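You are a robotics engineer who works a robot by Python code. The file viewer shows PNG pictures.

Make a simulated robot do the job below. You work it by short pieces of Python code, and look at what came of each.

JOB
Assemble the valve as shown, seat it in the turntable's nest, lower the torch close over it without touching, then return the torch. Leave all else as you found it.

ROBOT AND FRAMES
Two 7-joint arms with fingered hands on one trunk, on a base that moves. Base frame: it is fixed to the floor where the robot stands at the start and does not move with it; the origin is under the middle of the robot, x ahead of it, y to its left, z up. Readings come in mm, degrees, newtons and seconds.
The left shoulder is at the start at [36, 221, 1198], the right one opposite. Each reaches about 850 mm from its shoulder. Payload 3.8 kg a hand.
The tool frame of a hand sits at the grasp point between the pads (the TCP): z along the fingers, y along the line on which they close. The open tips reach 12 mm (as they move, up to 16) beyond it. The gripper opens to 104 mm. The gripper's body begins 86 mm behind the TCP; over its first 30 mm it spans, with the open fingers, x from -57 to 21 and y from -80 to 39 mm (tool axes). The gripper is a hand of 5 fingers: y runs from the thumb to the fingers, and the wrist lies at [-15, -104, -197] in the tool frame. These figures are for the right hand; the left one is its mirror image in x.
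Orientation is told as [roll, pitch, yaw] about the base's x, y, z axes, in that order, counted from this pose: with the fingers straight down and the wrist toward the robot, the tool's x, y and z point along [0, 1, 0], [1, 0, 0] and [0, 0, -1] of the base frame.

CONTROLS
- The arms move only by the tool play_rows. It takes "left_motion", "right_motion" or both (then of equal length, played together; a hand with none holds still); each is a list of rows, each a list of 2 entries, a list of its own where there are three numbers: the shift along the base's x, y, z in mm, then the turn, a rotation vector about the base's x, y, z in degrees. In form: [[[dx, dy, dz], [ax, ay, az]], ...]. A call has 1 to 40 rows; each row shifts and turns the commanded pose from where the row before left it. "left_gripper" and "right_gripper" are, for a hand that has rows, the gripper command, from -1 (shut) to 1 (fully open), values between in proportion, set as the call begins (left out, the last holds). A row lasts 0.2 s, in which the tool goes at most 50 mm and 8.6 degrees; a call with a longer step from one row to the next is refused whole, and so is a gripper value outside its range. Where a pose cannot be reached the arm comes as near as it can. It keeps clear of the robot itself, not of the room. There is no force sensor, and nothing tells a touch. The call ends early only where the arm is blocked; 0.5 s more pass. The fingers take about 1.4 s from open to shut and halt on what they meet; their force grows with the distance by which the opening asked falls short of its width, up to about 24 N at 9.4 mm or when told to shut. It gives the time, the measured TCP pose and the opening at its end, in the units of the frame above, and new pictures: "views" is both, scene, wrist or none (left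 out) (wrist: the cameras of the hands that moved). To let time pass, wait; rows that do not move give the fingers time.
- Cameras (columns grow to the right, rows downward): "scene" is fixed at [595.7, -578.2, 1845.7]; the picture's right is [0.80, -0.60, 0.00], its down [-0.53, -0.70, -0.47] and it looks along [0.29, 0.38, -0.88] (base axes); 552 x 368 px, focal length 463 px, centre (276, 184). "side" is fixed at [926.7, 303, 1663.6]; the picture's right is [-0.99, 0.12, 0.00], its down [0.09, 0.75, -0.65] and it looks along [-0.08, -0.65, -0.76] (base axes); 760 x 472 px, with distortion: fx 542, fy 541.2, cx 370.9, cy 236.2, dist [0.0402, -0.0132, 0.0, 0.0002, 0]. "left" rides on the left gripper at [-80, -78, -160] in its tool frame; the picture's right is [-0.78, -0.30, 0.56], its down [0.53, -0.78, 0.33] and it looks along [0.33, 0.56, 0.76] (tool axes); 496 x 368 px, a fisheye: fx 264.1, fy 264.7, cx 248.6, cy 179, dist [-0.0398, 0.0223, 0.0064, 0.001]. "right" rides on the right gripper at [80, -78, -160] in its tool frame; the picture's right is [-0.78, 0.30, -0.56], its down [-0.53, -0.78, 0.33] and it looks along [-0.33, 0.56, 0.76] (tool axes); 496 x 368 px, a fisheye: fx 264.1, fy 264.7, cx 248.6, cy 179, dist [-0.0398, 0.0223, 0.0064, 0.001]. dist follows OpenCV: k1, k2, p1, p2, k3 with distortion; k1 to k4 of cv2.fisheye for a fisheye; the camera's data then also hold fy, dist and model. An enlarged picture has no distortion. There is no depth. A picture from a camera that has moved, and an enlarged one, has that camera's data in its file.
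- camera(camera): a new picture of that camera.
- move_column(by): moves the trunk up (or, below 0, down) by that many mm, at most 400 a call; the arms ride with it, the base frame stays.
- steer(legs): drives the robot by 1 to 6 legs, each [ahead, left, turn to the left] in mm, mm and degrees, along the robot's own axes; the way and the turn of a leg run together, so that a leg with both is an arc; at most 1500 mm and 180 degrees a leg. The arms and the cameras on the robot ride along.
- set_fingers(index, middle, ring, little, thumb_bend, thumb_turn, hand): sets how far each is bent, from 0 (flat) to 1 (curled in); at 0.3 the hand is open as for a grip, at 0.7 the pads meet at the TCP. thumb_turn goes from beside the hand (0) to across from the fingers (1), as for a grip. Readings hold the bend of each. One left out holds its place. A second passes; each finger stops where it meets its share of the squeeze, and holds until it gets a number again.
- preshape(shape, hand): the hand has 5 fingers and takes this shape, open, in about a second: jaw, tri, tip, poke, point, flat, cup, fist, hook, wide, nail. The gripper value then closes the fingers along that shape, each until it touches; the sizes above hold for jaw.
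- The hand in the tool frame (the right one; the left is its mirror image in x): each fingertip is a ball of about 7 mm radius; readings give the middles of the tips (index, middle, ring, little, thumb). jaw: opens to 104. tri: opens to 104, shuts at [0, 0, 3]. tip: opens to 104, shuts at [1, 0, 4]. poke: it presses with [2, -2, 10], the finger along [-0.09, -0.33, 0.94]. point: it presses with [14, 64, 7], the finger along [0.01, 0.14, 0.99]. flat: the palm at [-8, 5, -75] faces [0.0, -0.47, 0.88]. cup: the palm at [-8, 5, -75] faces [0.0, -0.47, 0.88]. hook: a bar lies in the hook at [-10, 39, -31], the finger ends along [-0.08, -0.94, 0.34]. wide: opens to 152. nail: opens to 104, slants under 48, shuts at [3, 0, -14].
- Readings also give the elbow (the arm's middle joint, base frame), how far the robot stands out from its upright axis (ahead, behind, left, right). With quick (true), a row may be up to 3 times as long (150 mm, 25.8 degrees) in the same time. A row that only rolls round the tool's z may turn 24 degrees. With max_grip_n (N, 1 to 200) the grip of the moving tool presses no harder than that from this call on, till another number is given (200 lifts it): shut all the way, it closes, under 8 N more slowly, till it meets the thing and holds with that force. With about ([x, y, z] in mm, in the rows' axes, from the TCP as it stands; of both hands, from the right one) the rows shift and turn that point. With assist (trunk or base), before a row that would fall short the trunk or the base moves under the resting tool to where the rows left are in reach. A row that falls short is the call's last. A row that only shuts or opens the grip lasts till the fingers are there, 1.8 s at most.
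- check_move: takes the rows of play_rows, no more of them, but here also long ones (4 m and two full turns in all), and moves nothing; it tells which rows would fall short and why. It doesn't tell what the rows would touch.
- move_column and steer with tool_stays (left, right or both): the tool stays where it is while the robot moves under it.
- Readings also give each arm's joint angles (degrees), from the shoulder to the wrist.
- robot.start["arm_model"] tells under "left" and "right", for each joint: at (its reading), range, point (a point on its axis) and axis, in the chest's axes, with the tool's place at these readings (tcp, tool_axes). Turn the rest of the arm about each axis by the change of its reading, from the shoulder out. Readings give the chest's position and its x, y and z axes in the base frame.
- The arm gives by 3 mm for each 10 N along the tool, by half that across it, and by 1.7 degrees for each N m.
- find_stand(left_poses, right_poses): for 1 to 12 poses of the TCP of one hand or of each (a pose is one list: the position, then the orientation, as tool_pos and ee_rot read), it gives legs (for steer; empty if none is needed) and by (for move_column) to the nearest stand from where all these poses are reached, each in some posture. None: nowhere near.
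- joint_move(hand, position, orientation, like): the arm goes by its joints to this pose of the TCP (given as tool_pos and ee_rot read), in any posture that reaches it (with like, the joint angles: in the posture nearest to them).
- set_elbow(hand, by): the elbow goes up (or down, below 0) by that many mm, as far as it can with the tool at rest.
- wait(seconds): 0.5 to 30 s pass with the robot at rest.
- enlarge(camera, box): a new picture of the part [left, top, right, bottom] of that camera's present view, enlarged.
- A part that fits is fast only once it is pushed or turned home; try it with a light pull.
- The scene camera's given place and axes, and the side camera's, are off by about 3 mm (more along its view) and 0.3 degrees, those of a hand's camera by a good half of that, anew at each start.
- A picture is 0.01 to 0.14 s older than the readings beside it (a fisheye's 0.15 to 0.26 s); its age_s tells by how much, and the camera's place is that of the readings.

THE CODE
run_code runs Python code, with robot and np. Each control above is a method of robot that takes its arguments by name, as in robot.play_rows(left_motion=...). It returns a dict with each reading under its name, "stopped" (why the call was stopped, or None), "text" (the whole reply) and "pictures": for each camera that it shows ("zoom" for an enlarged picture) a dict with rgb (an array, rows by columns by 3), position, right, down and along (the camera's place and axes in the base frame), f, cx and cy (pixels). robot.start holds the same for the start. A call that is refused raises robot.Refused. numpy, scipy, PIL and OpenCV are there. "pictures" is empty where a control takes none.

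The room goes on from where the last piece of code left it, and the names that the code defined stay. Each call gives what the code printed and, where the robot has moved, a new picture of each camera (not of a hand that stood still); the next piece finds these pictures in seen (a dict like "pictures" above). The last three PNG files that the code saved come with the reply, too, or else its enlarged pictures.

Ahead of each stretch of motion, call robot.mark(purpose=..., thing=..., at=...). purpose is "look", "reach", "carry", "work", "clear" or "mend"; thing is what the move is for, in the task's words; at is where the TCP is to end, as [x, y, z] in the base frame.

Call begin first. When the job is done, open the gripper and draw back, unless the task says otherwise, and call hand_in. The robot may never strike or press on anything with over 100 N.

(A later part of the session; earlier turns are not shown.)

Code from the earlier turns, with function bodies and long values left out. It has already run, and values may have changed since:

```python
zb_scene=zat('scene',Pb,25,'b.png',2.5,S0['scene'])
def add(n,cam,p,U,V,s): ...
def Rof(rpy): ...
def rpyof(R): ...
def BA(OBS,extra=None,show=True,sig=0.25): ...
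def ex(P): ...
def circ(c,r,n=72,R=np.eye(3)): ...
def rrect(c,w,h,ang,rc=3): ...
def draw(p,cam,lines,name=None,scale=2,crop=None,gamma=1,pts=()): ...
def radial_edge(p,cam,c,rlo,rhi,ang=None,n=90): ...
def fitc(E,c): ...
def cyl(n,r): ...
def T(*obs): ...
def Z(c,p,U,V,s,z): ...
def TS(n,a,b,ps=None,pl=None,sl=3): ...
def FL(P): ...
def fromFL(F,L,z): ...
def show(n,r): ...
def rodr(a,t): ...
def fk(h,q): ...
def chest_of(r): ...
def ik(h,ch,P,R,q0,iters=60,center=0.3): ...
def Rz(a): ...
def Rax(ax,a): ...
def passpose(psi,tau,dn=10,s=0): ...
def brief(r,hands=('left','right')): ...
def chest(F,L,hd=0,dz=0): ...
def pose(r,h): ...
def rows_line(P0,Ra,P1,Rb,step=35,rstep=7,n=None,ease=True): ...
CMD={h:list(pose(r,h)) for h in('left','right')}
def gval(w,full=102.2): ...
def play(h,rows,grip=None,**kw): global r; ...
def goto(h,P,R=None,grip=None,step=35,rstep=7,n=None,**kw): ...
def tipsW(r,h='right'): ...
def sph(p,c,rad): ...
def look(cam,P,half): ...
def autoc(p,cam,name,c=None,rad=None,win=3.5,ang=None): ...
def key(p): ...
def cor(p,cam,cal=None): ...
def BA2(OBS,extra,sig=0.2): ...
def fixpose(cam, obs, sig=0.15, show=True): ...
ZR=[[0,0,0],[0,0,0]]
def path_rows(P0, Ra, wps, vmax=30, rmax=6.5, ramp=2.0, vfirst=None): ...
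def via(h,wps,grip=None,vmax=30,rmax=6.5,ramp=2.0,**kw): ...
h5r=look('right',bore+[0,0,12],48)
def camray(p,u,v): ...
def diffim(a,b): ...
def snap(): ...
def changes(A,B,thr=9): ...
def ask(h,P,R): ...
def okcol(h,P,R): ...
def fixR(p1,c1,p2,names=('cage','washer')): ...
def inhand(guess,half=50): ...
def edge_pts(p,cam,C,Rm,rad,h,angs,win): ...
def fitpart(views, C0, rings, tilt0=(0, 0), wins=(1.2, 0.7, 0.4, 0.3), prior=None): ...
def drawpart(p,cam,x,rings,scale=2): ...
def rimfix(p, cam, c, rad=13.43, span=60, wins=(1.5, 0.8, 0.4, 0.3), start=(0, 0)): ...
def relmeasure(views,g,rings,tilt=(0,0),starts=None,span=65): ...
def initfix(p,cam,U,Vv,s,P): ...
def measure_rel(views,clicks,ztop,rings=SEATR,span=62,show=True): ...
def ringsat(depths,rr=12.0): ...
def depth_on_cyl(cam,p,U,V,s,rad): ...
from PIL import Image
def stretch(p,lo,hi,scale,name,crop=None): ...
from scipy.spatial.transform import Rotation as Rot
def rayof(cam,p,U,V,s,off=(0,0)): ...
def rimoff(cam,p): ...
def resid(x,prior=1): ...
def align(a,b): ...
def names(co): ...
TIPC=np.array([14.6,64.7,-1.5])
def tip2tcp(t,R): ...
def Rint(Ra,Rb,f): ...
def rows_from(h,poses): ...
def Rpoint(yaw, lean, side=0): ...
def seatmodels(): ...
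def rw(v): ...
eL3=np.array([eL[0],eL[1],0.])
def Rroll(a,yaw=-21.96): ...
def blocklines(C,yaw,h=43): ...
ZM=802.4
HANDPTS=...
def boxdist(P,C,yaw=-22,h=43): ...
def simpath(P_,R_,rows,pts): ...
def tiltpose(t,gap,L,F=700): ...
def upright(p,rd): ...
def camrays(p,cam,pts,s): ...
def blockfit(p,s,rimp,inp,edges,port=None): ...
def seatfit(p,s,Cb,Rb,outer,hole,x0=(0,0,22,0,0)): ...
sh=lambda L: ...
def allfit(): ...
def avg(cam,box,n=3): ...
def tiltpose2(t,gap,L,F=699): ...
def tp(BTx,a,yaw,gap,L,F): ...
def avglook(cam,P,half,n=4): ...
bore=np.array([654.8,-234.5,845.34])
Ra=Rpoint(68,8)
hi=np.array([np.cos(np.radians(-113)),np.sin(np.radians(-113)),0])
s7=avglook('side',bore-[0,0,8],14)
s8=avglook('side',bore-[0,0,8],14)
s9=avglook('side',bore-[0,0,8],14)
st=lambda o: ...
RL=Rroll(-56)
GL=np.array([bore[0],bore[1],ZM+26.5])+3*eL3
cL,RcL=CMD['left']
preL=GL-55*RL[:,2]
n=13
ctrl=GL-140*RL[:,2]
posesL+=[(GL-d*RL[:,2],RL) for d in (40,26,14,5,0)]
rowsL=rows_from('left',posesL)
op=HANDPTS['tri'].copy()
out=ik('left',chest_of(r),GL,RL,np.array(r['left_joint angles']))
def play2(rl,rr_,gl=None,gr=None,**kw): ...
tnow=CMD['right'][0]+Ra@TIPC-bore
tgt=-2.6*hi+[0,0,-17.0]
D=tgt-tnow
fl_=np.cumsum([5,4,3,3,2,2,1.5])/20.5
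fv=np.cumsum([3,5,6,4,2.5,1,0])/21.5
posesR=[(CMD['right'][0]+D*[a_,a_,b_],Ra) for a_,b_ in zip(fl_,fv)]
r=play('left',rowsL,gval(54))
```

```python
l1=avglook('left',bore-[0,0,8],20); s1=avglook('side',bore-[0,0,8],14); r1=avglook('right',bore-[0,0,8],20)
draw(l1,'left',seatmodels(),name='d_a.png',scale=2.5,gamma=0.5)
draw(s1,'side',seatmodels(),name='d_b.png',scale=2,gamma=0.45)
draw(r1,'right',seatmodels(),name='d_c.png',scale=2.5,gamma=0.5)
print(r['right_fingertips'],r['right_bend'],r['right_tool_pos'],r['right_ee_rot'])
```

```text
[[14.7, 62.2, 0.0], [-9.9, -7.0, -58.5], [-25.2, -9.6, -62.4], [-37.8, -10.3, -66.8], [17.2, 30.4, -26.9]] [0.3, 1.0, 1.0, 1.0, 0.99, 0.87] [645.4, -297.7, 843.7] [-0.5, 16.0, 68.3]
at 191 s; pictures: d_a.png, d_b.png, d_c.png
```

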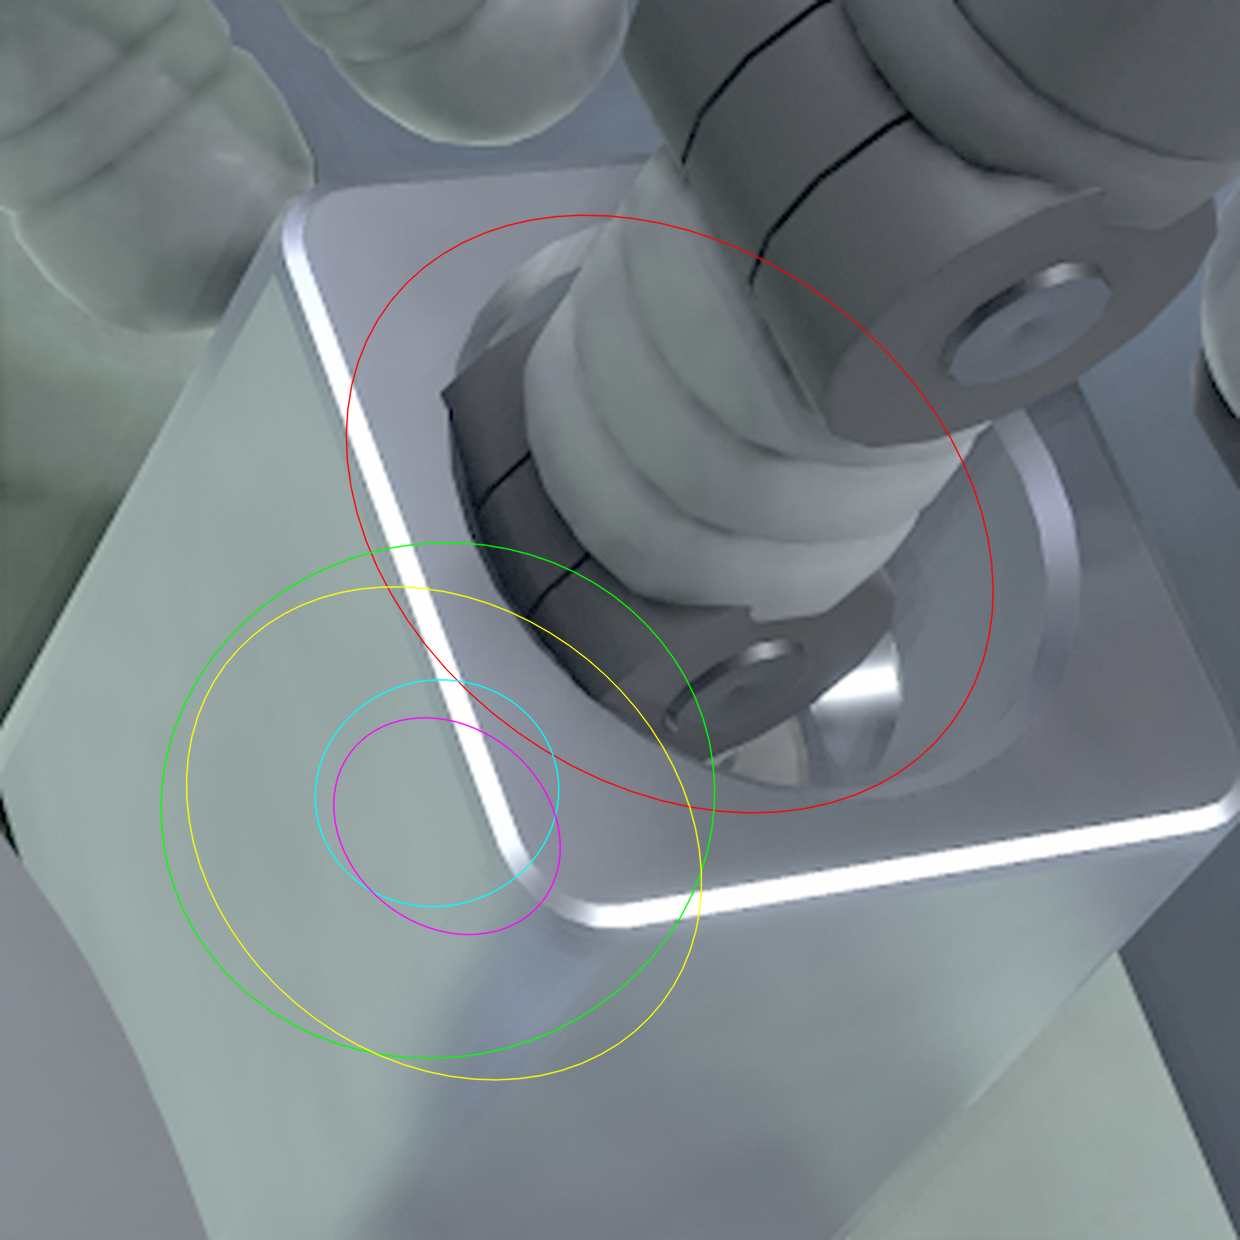

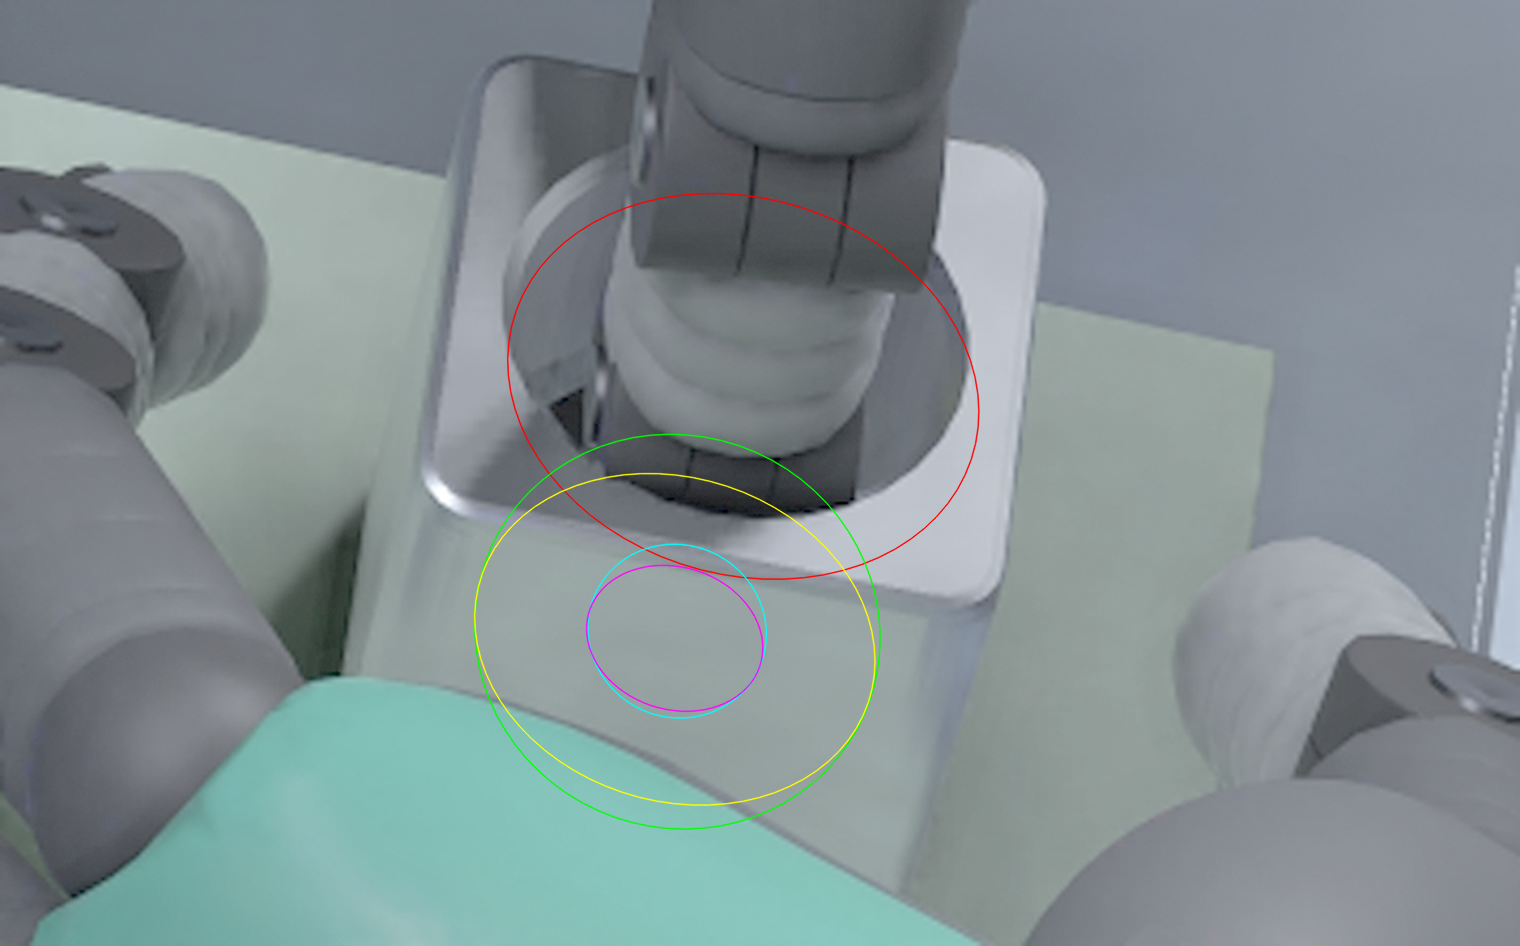

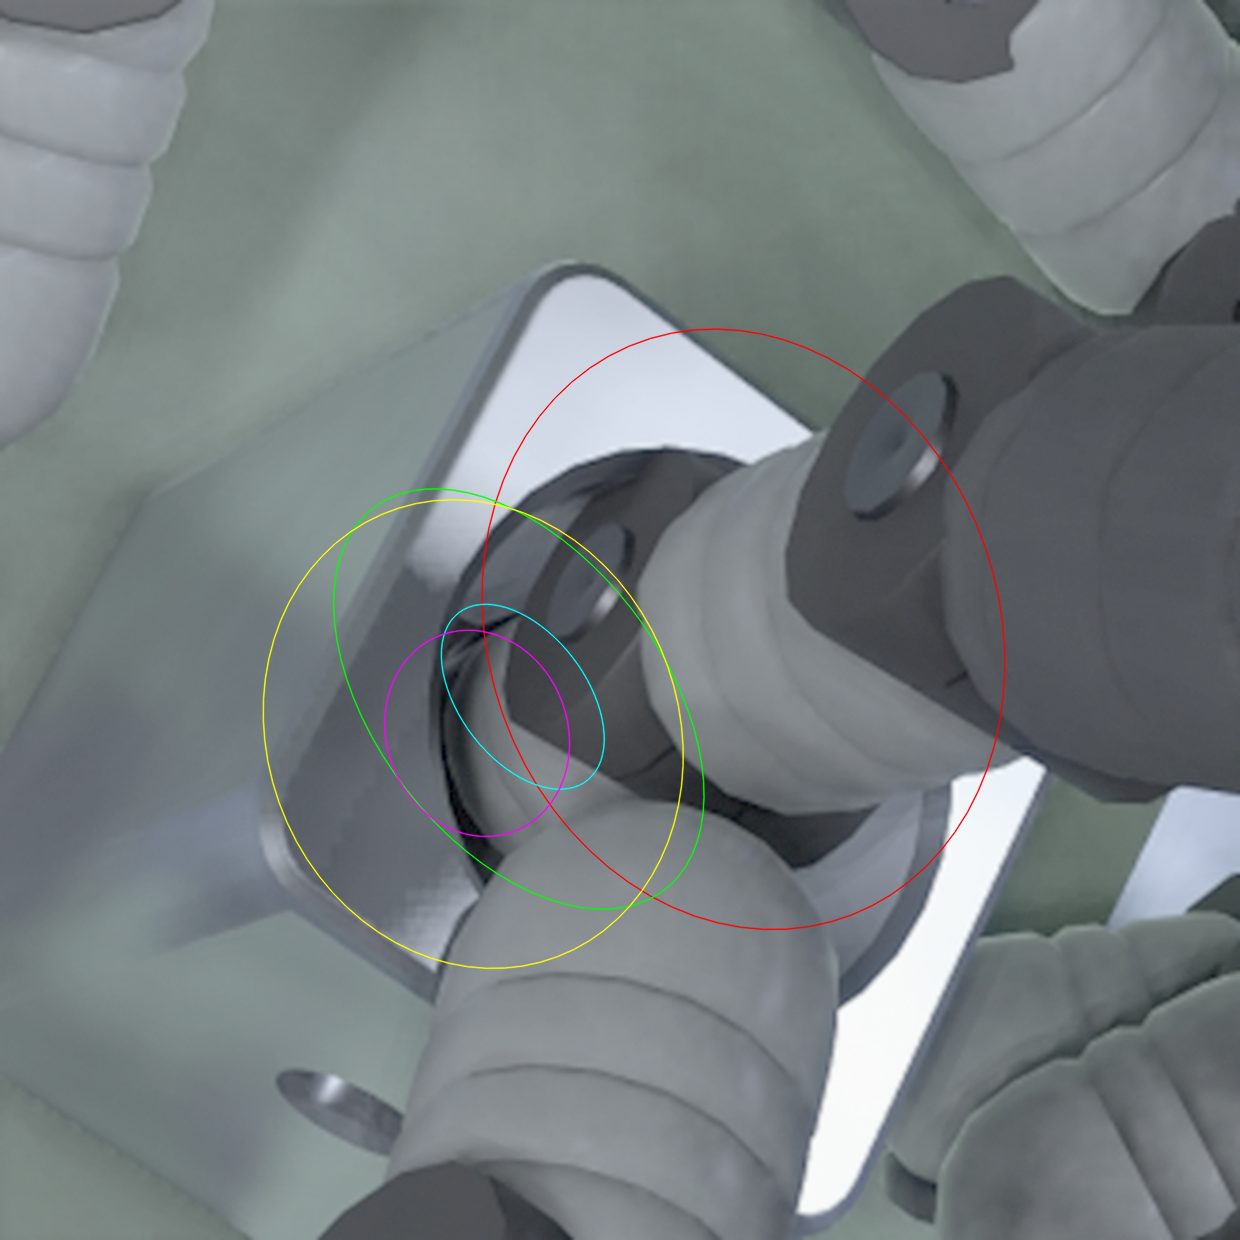

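```python
o=rimfix(s1,'side',bore+[-1.2,-4.2,0]); print(o); bore=np.array(o[0])
GL2=np.array([bore[0],bore[1],ZM+26.5])+3*eL3-[1.0,-1.2,0]
r=play('left',rows_from('left',[(GL2,RL)]),gval(44))
r=play('left',[ZR],-1,max_grip_n=22)
print(tipsW(r)[0]-bore,r['right_fingertips'][0])
robot.mark(purpose='mend',thing='white seat',at=[float(v) for v in CMD['right'][0]+9*hi])
r=play('right',[rw(2*hi+[0,0,0.8]),rw(2.5*hi),rw(2.5*hi),rw(2*hi)],None)
print(tipsW(r)[0]-bore,r['right_fingertips'][0])
l1=avglook('left',bore-[0,0,8],20); s1=avglook('side',bore-[0,0,8],14)
draw(l1,'left',seatmodels(),name='d_a.png',scale=2.5,gamma=0.5)
draw(s1,'side',seatmodels(),name='d_b.png',scale=2,gamma=0.45)
```

```text
(array([ 654.17, -238.52,  845.34]), np.float64(0.019688633593645602))
t 191.4 stop None | cmd [ 654.29 -234.54  828.9 ] [-56.     0.   -21.96] | read [ 654.8 -235.7  829.1] [-56.1, -0.1, -21.8] gap 46.2
 tips [[-9.5, 30.2, 3.5], [9.3, 29.8, 4.3], [25.0, -7.5, -55.2], [36.2, -8.1, -62.0], [0.2, -32.0, 2.4]] q [-1.0, 1.8, -37.1, 79.4, 36.4, -16.8, 28.2]
t 193.1 stop None | cmd [ 654.29 -234.54  828.9 ] [-56.     0.   -21.96] | read [ 654.5 -235.9  828.9] [-56.1, -0.2, -21.8] gap 27.6
 tips [[-7.4, 22.5, 3.8], [9.7, 21.3, 3.6], [24.9, -6.8, -61.2], [36.7, -8.1, -66.4], [0.2, -21.5, 3.4]] q [-0.9, 1.9, -37.2, 79.3, 36.5, -16.8, 28.2]
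[  0.26   2.54 -19.36] [14.4, 63.1, 0.0]
t 194.4 stop None | cmd [ 642.37 -303.86  845.73] [-0.58 16.05 67.96] | read [ 642.9 -304.8  846. ] [-0.5, 15.9, 68.2] gap 0.0
 tips [[14.6, 65.6, -1.3], [-9.9, -7.0, -58.5], [-25.2, -9.6, -62.4], [-37.8, -10.3, -66.8], [17.2, 30.4, -26.9]] q [30.4, 48.4, -52.9, 91.9, 72.1, -66.8, -61.1]
[ -1.29  -1.97 -16.18] [14.6, 65.6, -1.3]
at 194 s; pictures: scene, right, left, side, d_a.png, d_b.png
```

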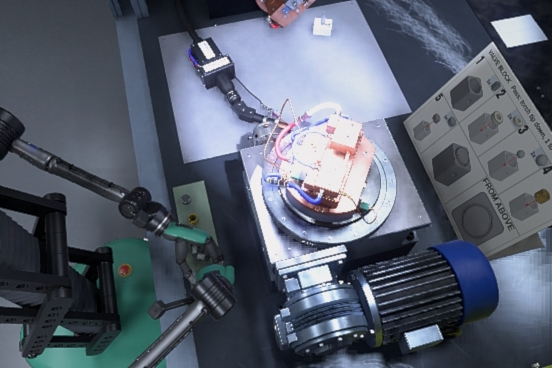

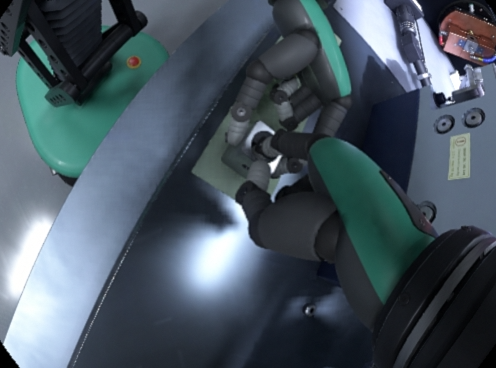

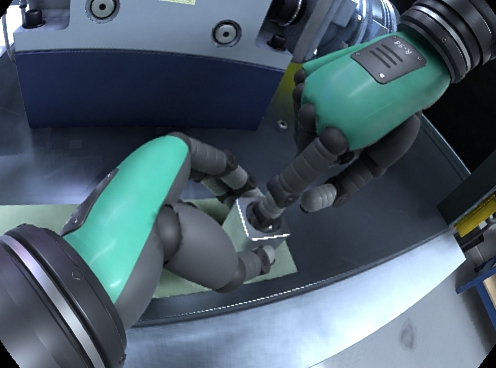

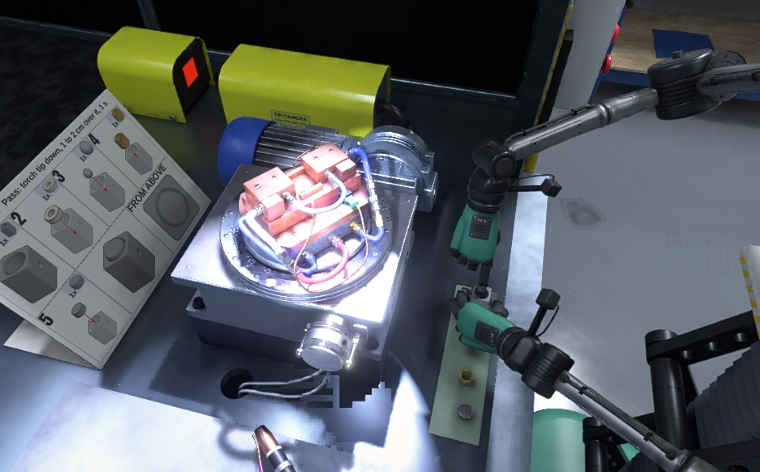

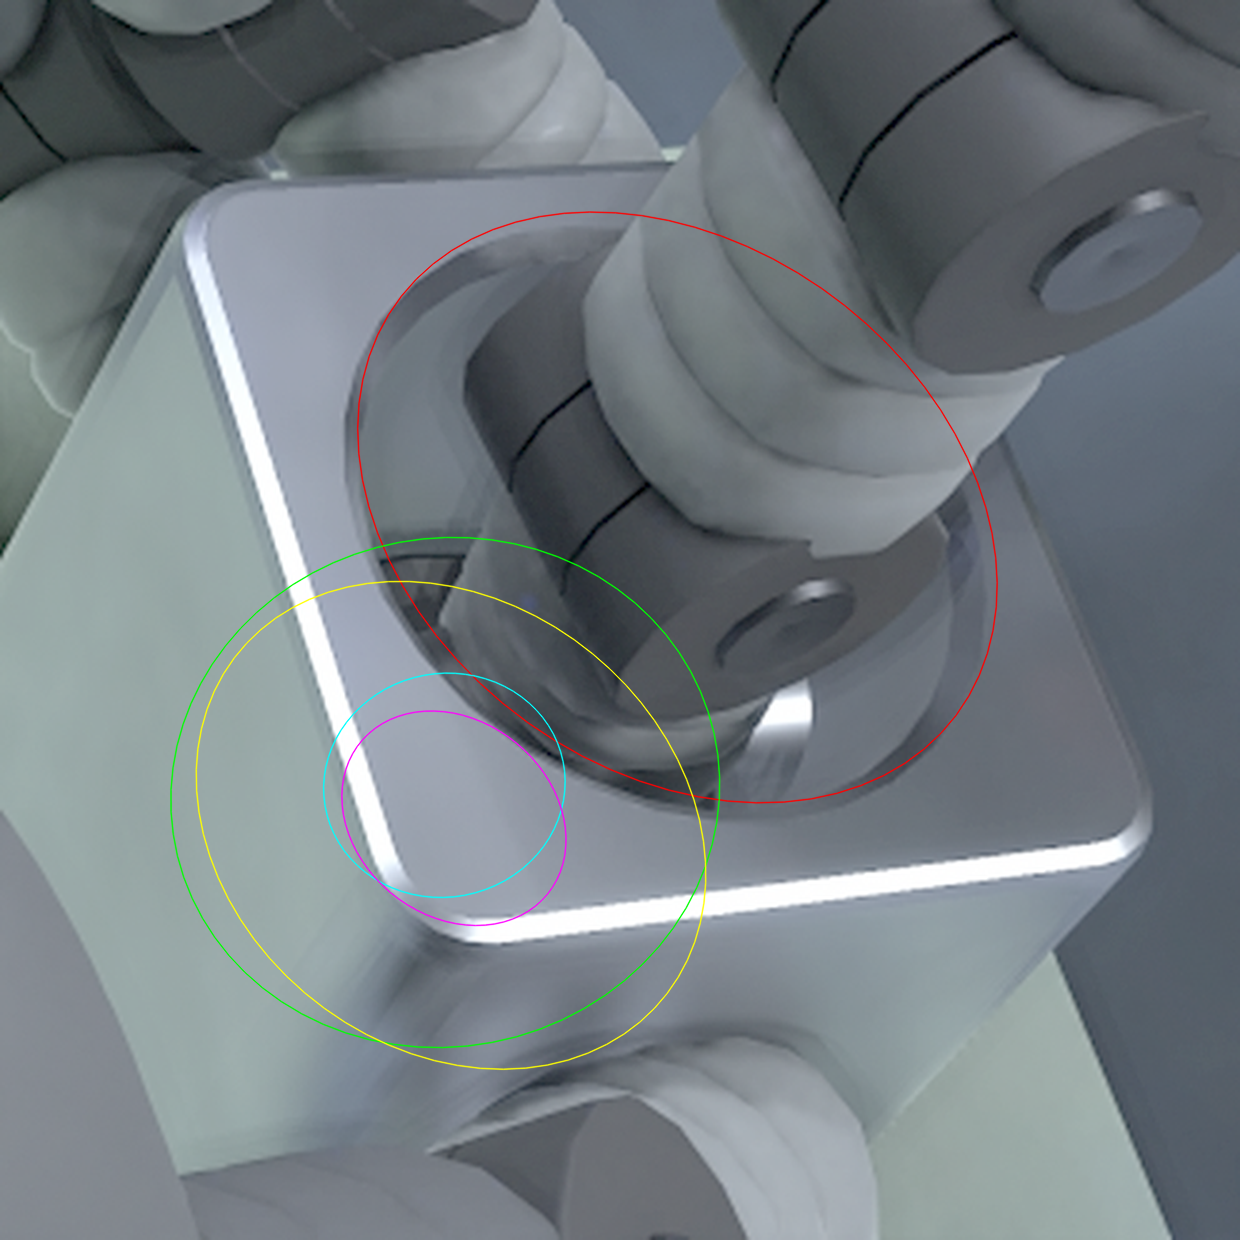

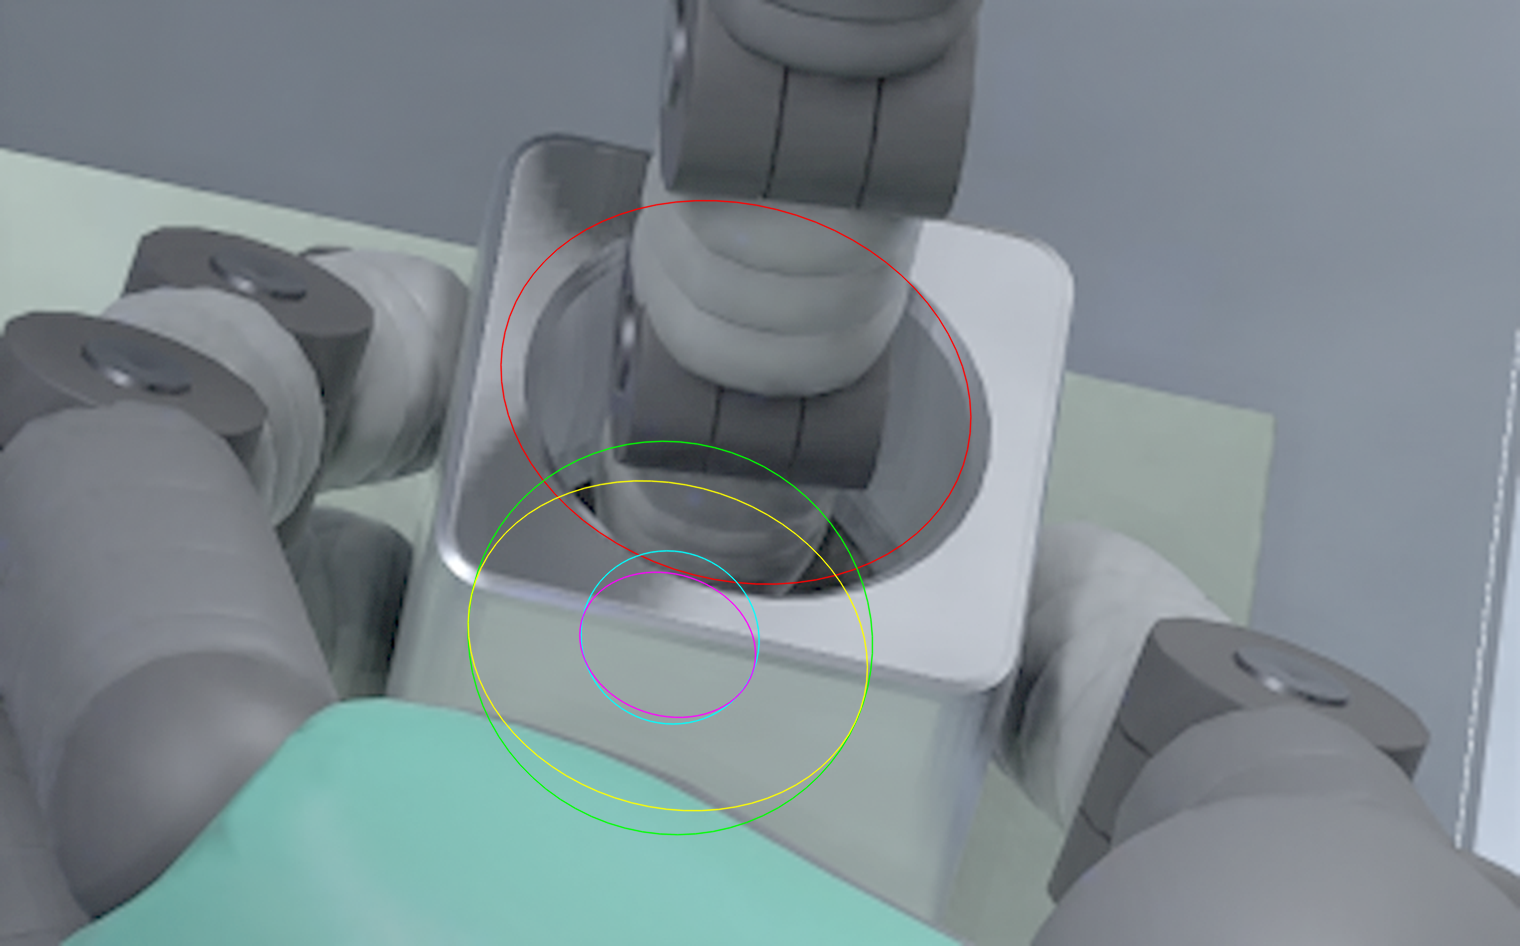

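```python
r=play('right',[rw(-4*hi+[0,0,-0.5]),rw(-3*hi+[0,0,-2]),rw([0,0,-2.5])]+[rw(3*hi)]*6,None)
print(tipsW(r)[0]-bore,r['right_fingertips'][0],r['left_tool_pos'])
l1=avglook('left',bore-[0,0,8],20); s1=avglook('side',bore-[0,0,8],14)
o=rimfix(s1,'side',bore+[-1,0,0],wins=(3,1.5,0.8,0.4)); print(o); bore=np.array(o[0])
draw(l1,'left',seatmodels(),name='d_a.png',scale=2.5,gamma=0.5)
draw(s1,'side',seatmodels(),name='d_b.png',scale=2,gamma=0.45)
```

```text
t 196.7 stop None | cmd [ 638.07 -313.98  840.73] [-0.58 16.05 67.96] | read [ 641.6 -311.5  844.4] [-0.5, 14.9, 68.1] gap 0.0
 tips [[13.5, 69.8, -2.9], [-9.9, -7.0, -58.5], [-25.2, -9.6, -62.4], [-37.8, -10.3, -66.8], [17.2, 30.4, -26.9]] q [29.8, 49.0, -52.1, 90.9, 73.8, -66.1, -63.4]
[  0.31  -4.68 -16.2 ] [13.5, 69.8, -2.9] [654.4, -235.9, 828.7]
(array([ 652.99, -237.58,  845.34]), np.float64(0.016483497685997127))
at 197 s; pictures: scene, right, side, d_a.png, d_b.png
```

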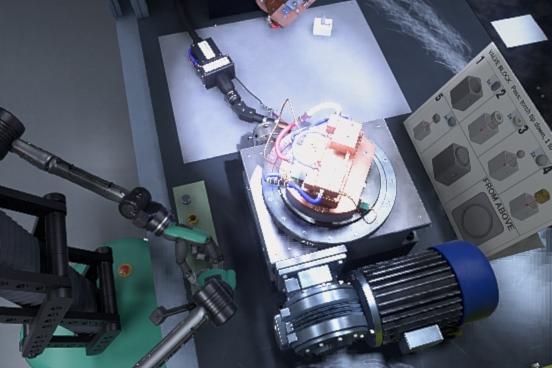

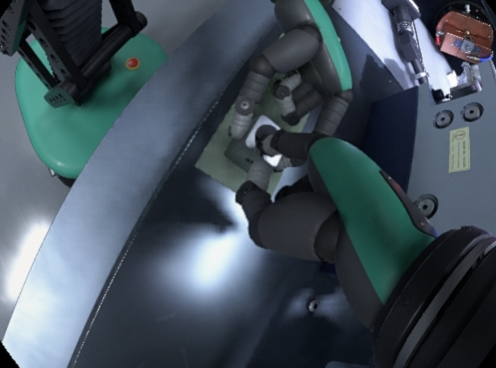

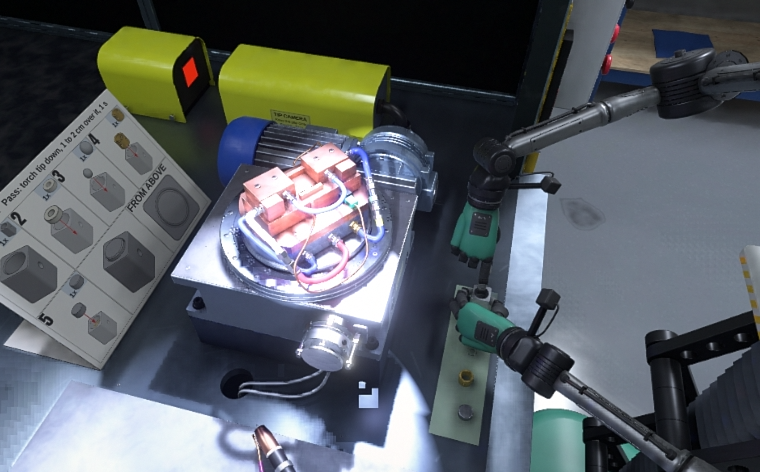

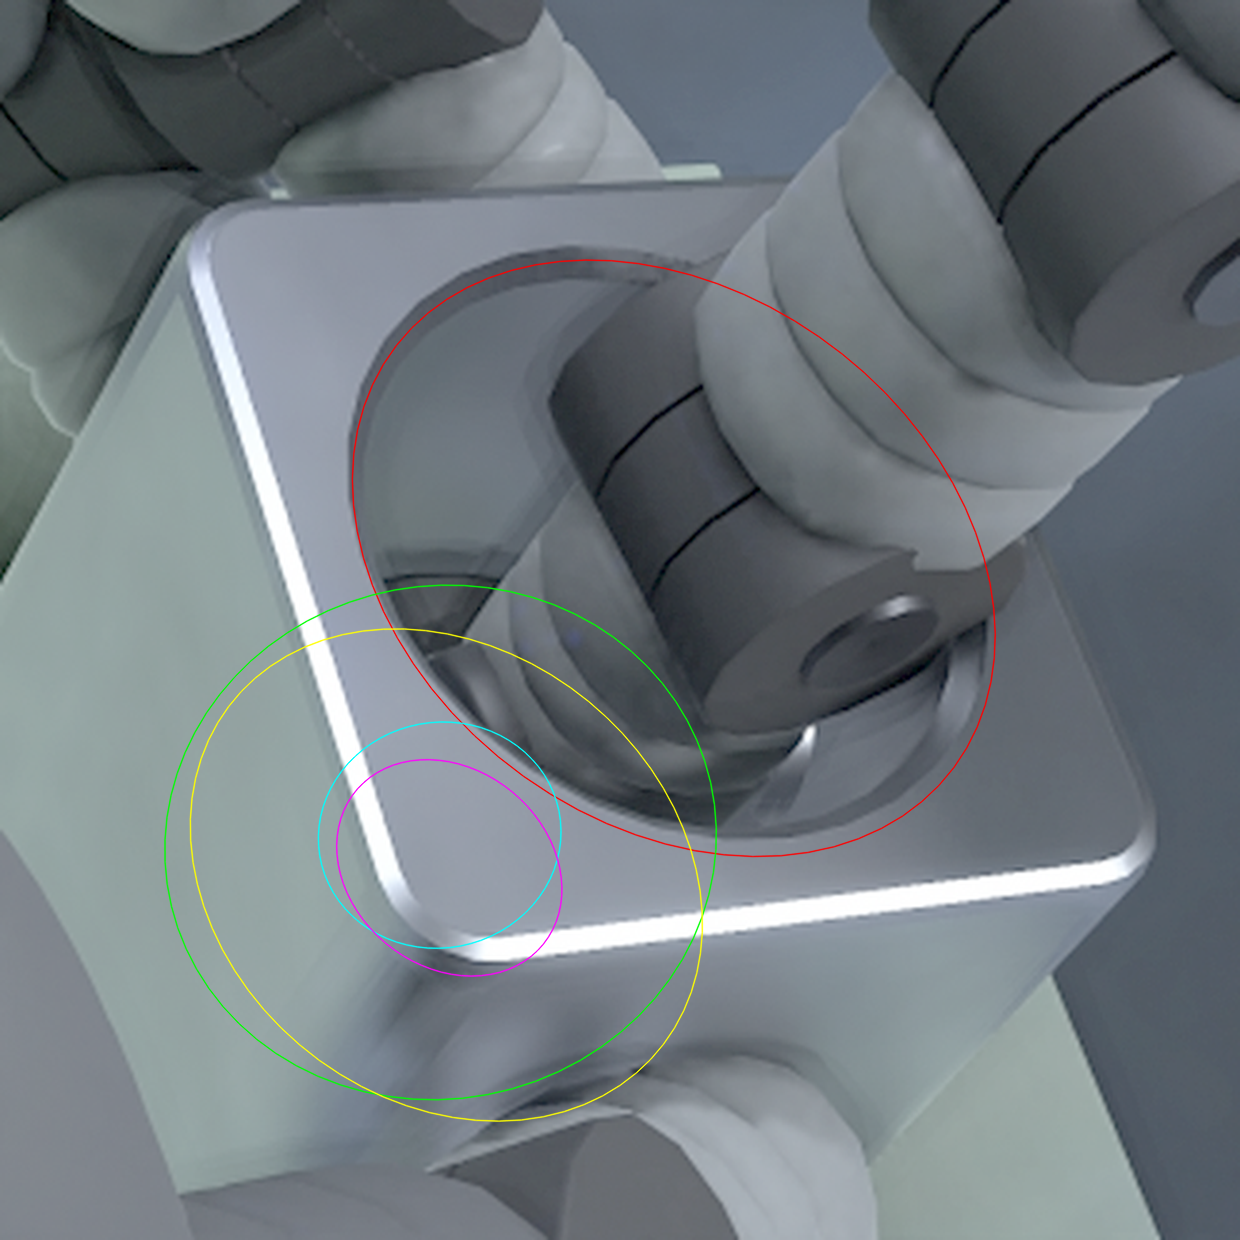

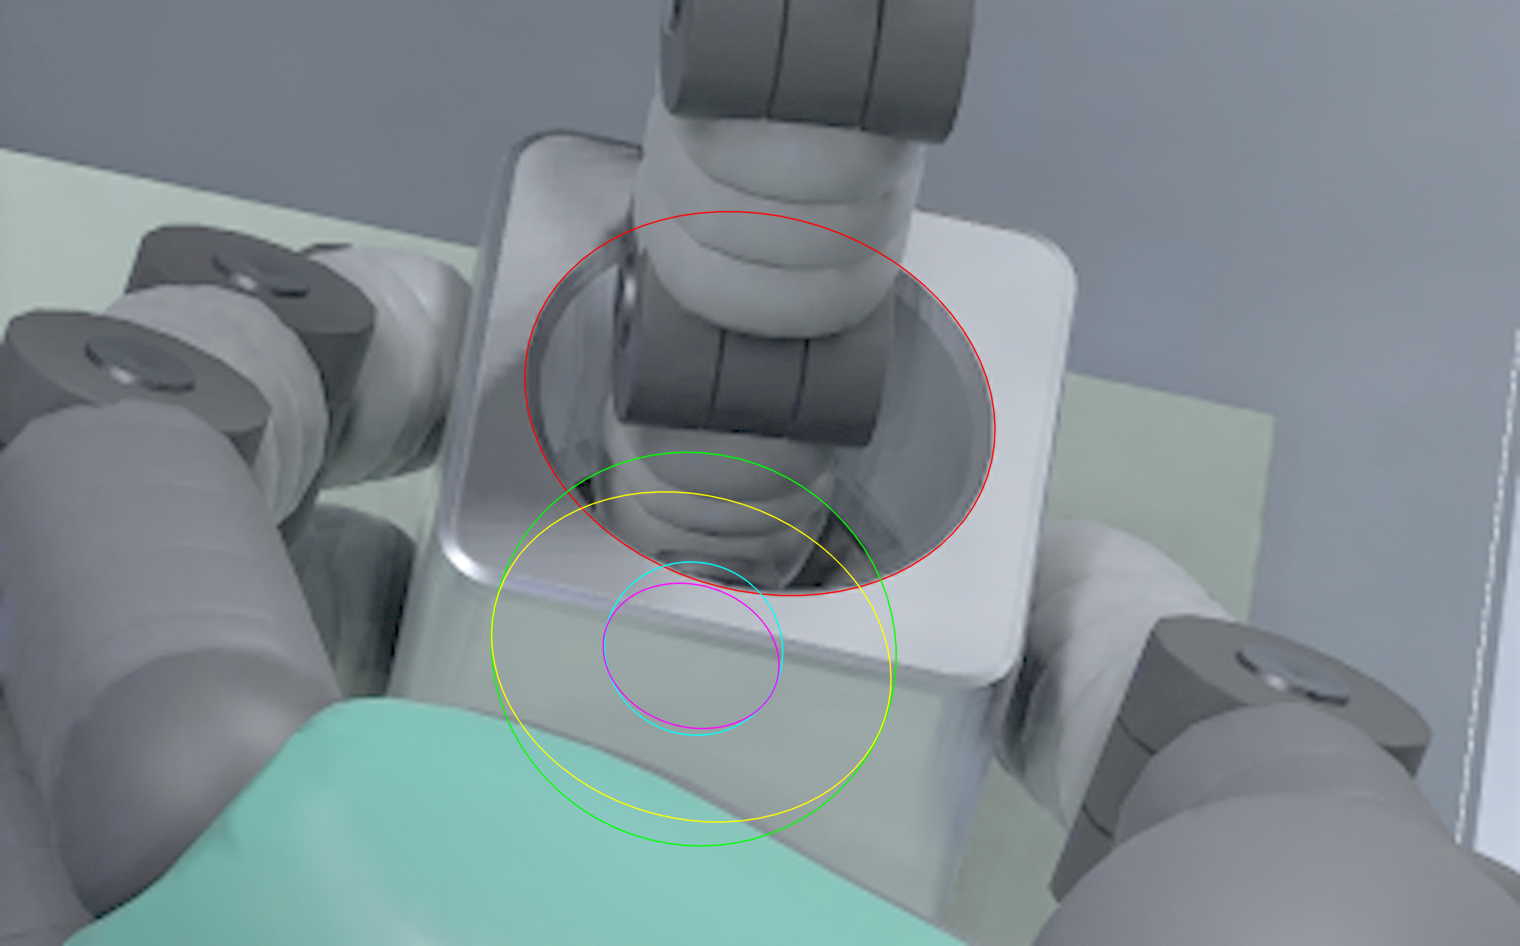

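```python
pe=np.array([-hi[1],hi[0],0])
cen=bore+1.5*hi+[0,0,-27]
angs=list(np.arange(0,361,30))+list(np.arange(330,-1,-30))
poses=[(tip2tcp(cen+9.5*(np.cos(np.radians(a_))*hi+np.sin(np.radians(a_))*pe)+[0,0,-1.5*(1-np.cos(np.radians(a_)))],Ra),Ra) for a_ in angs]
poses+=[(tip2tcp(bore+[0,0,-21]+1*hi,Ra),Ra)]
rows=rows_from('right',poses); print(np.round(rows[0][0],1))
r=play('right',rows,None)
print(tipsW(r)[0]-bore,r['right_fingertips'][0],r['left_tool_pos'],r['left_finger_gap'])
l1=avglook('left',bore-[0,0,8],20); s1=avglook('side',bore-[0,0,8],14)
o=rimfix(s1,'side',bore,wins=(3,1.5,0.8,0.4)); print(o); bore=np.array(o[0])
draw(l1,'left',seatmodels(),name='d_a.png',scale=2.5,gamma=0.5)
draw(s1,'side',seatmodels(),name='d_b.png',scale=2,gamma=0.45)
```

```text
[ 0.7  2.8 -5.8]
t 202.4 stop None | cmd [ 642.67 -301.97  840.93] [-0.58 16.05 67.96] | read [ 645.3 -300.   845.2] [-0.4, 15.1, 68.4] gap 95.7
 tips [[9.1, 59.4, 0.0], [-9.9, -7.0, -58.5], [-25.2, -9.6, -62.4], [-37.8, -10.3, -66.8], [17.2, 30.4, -26.9]] q [30.9, 48.1, -53.7, 91.3, 72.8, -66.2, -61.5]
[  4.95  -5.76 -15.68] [9.1, 59.4, 0.0] [654.1, -238.2, 828.7] 27.3
(array([ 653.15, -239.94,  845.34]), np.float64(0.01625319320540265))
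at 202 s; pictures: scene, right, side, d_a.png, d_b.png
```

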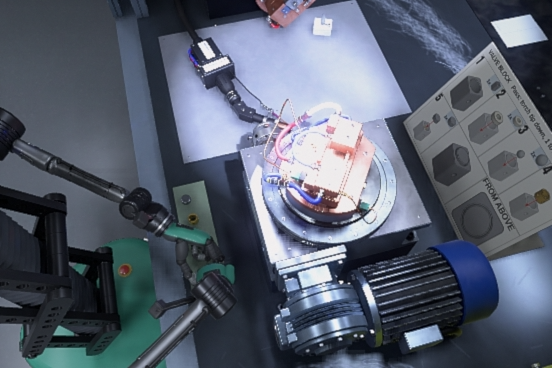

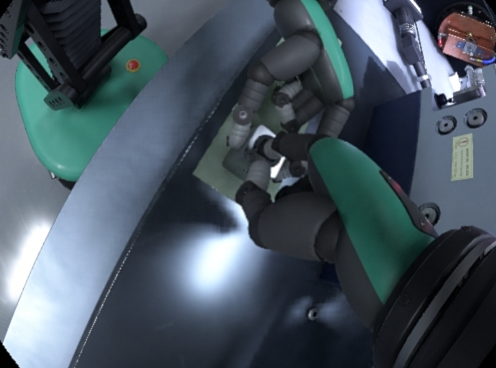

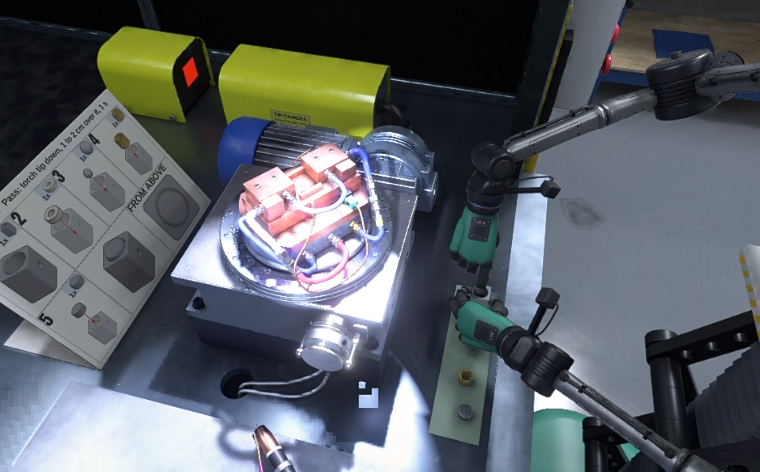

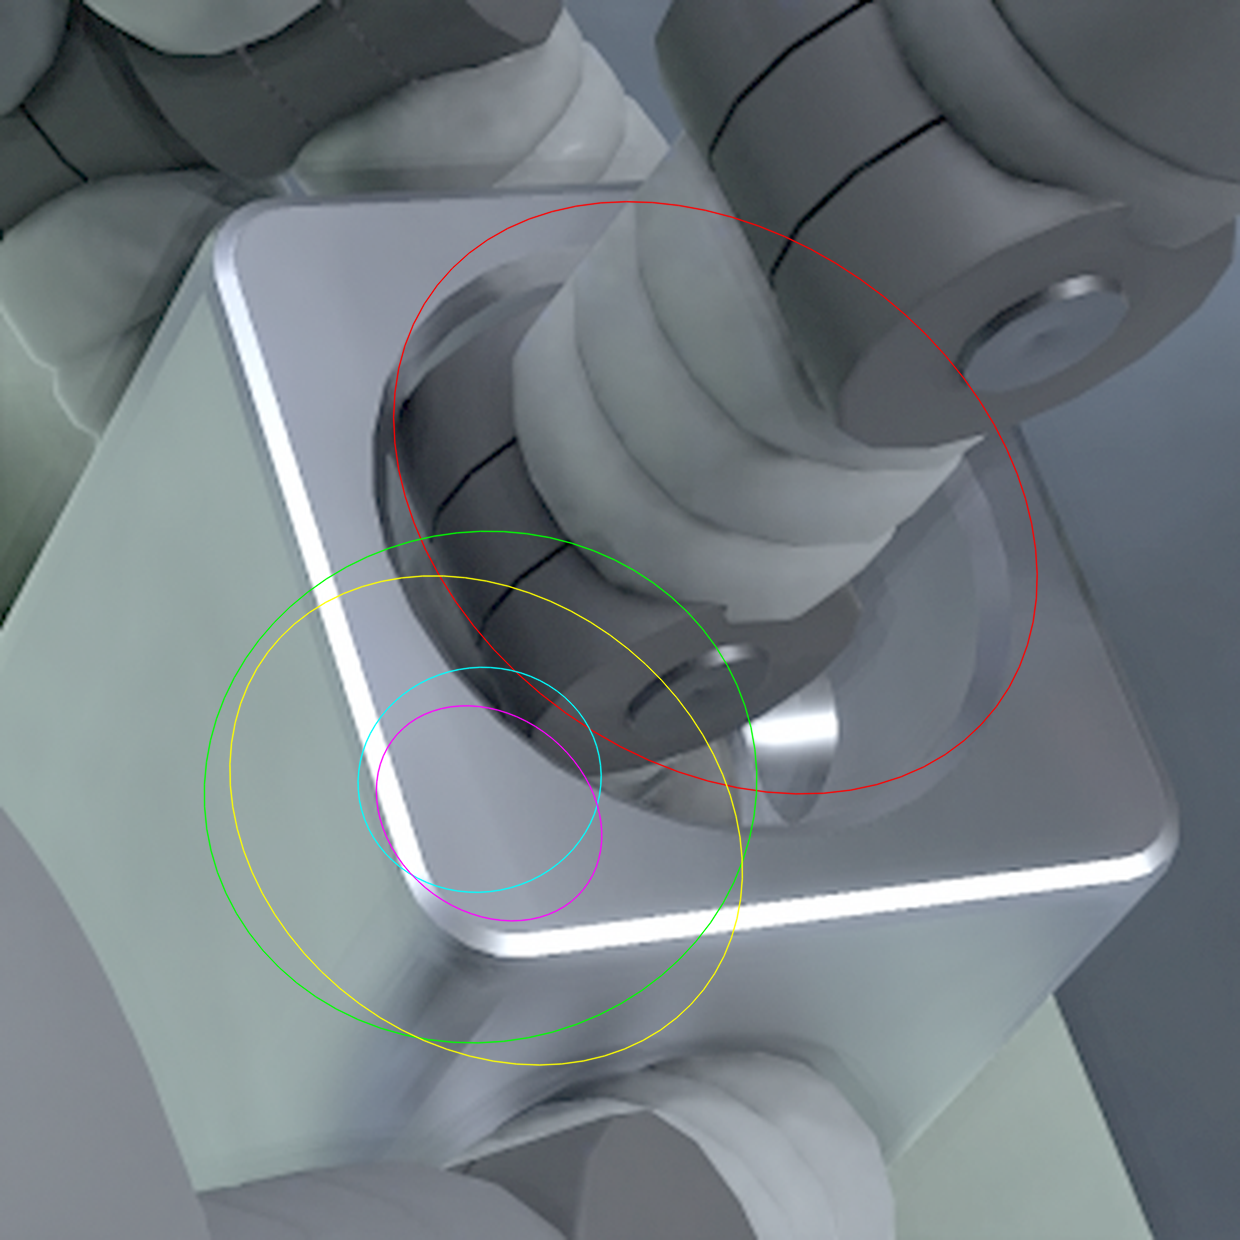

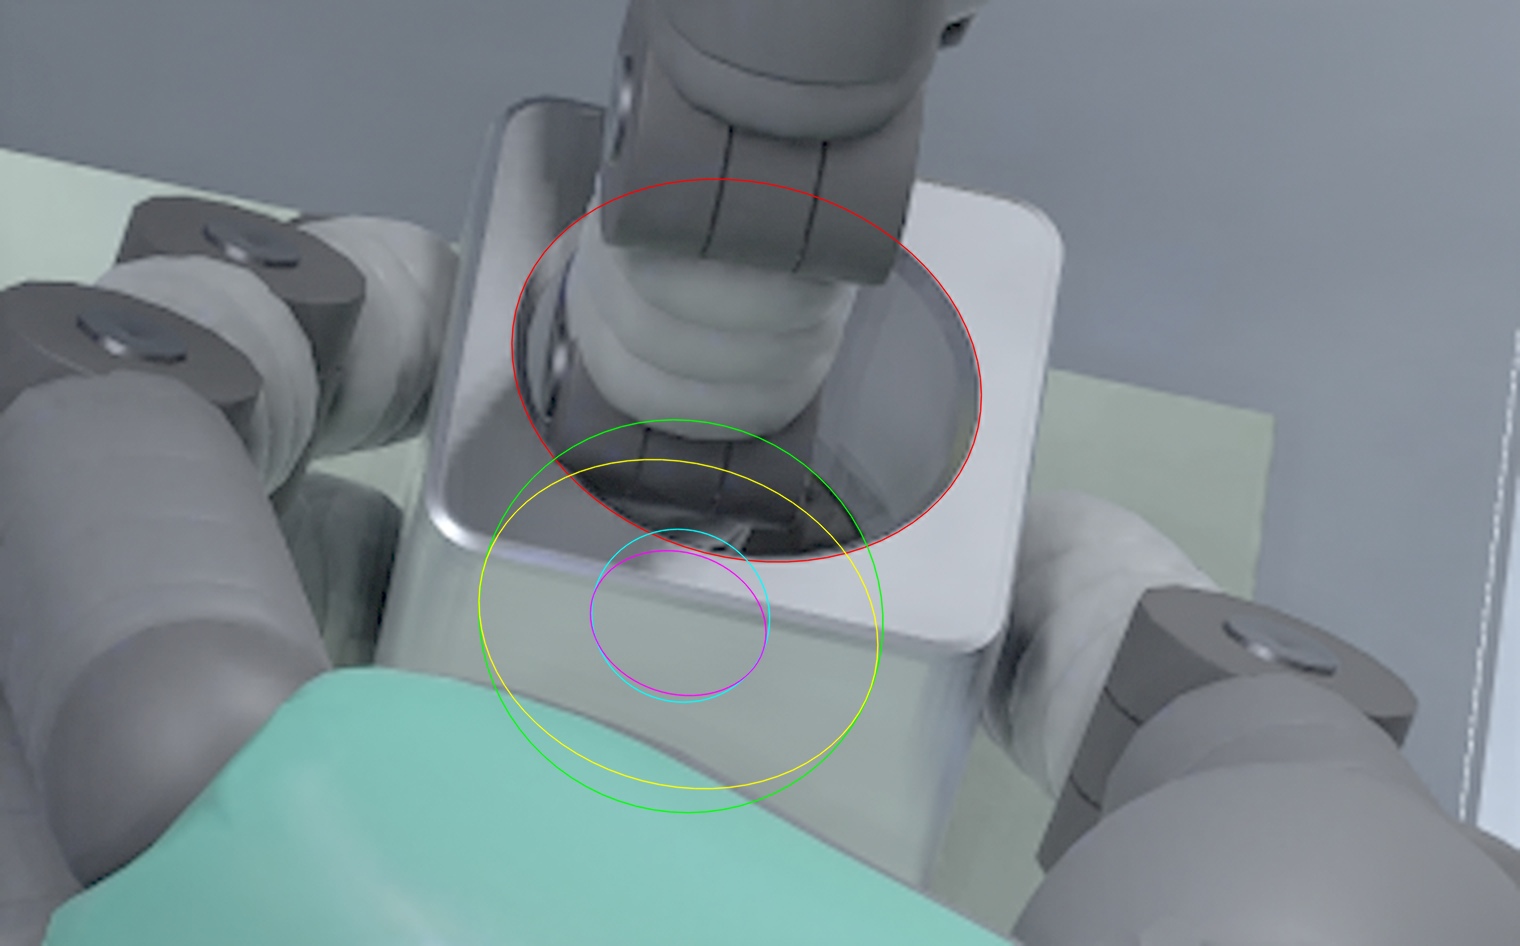

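```python
B0=np.array([652.3,-238.27,845.34])
oR=rimfix(h5r,'right',B0); oC=rimfix(zb_scene,'scene',B0); print(oR,oC)
CR=np.array(oR[0]); CC=np.array(oC[0])
def st2(p,lo,hi_):
    q=dict(p); q['rgb']=(np.clip((p['rgb'].astype(float)-lo)/(hi_-lo),0,1)*255).astype(np.uint8); return q
draw(st2(h5r,0,70),'right',[circ(CR,13.43),circ(CR-[0,0,33],12.5),circ(CR-[0,0,36],12.5)],name='d_a.png',scale=6,crop=(140,200,260,350),gamma=0.8)
draw(st2(zb_scene,0,90),'scene',[circ(CC,13.43),circ(CC-[0,0,32],12.5),circ(CC-[0,0,37],12.5)],name='d_b.png',scale=9,crop=(200,115,315,230),gamma=0.8)
stretch(zb_scene,0,90,9,'d_c.png',crop=(200,115,315,230))
```

```text
(array([ 653.01, -239.03,  845.34]), np.float64(0.04896117437315886)) (array([ 652.23, -238.23,  845.34]), np.float64(0.014206934293183005))
at 202 s; pictures: d_a.png, d_b.png, d_c.png
```

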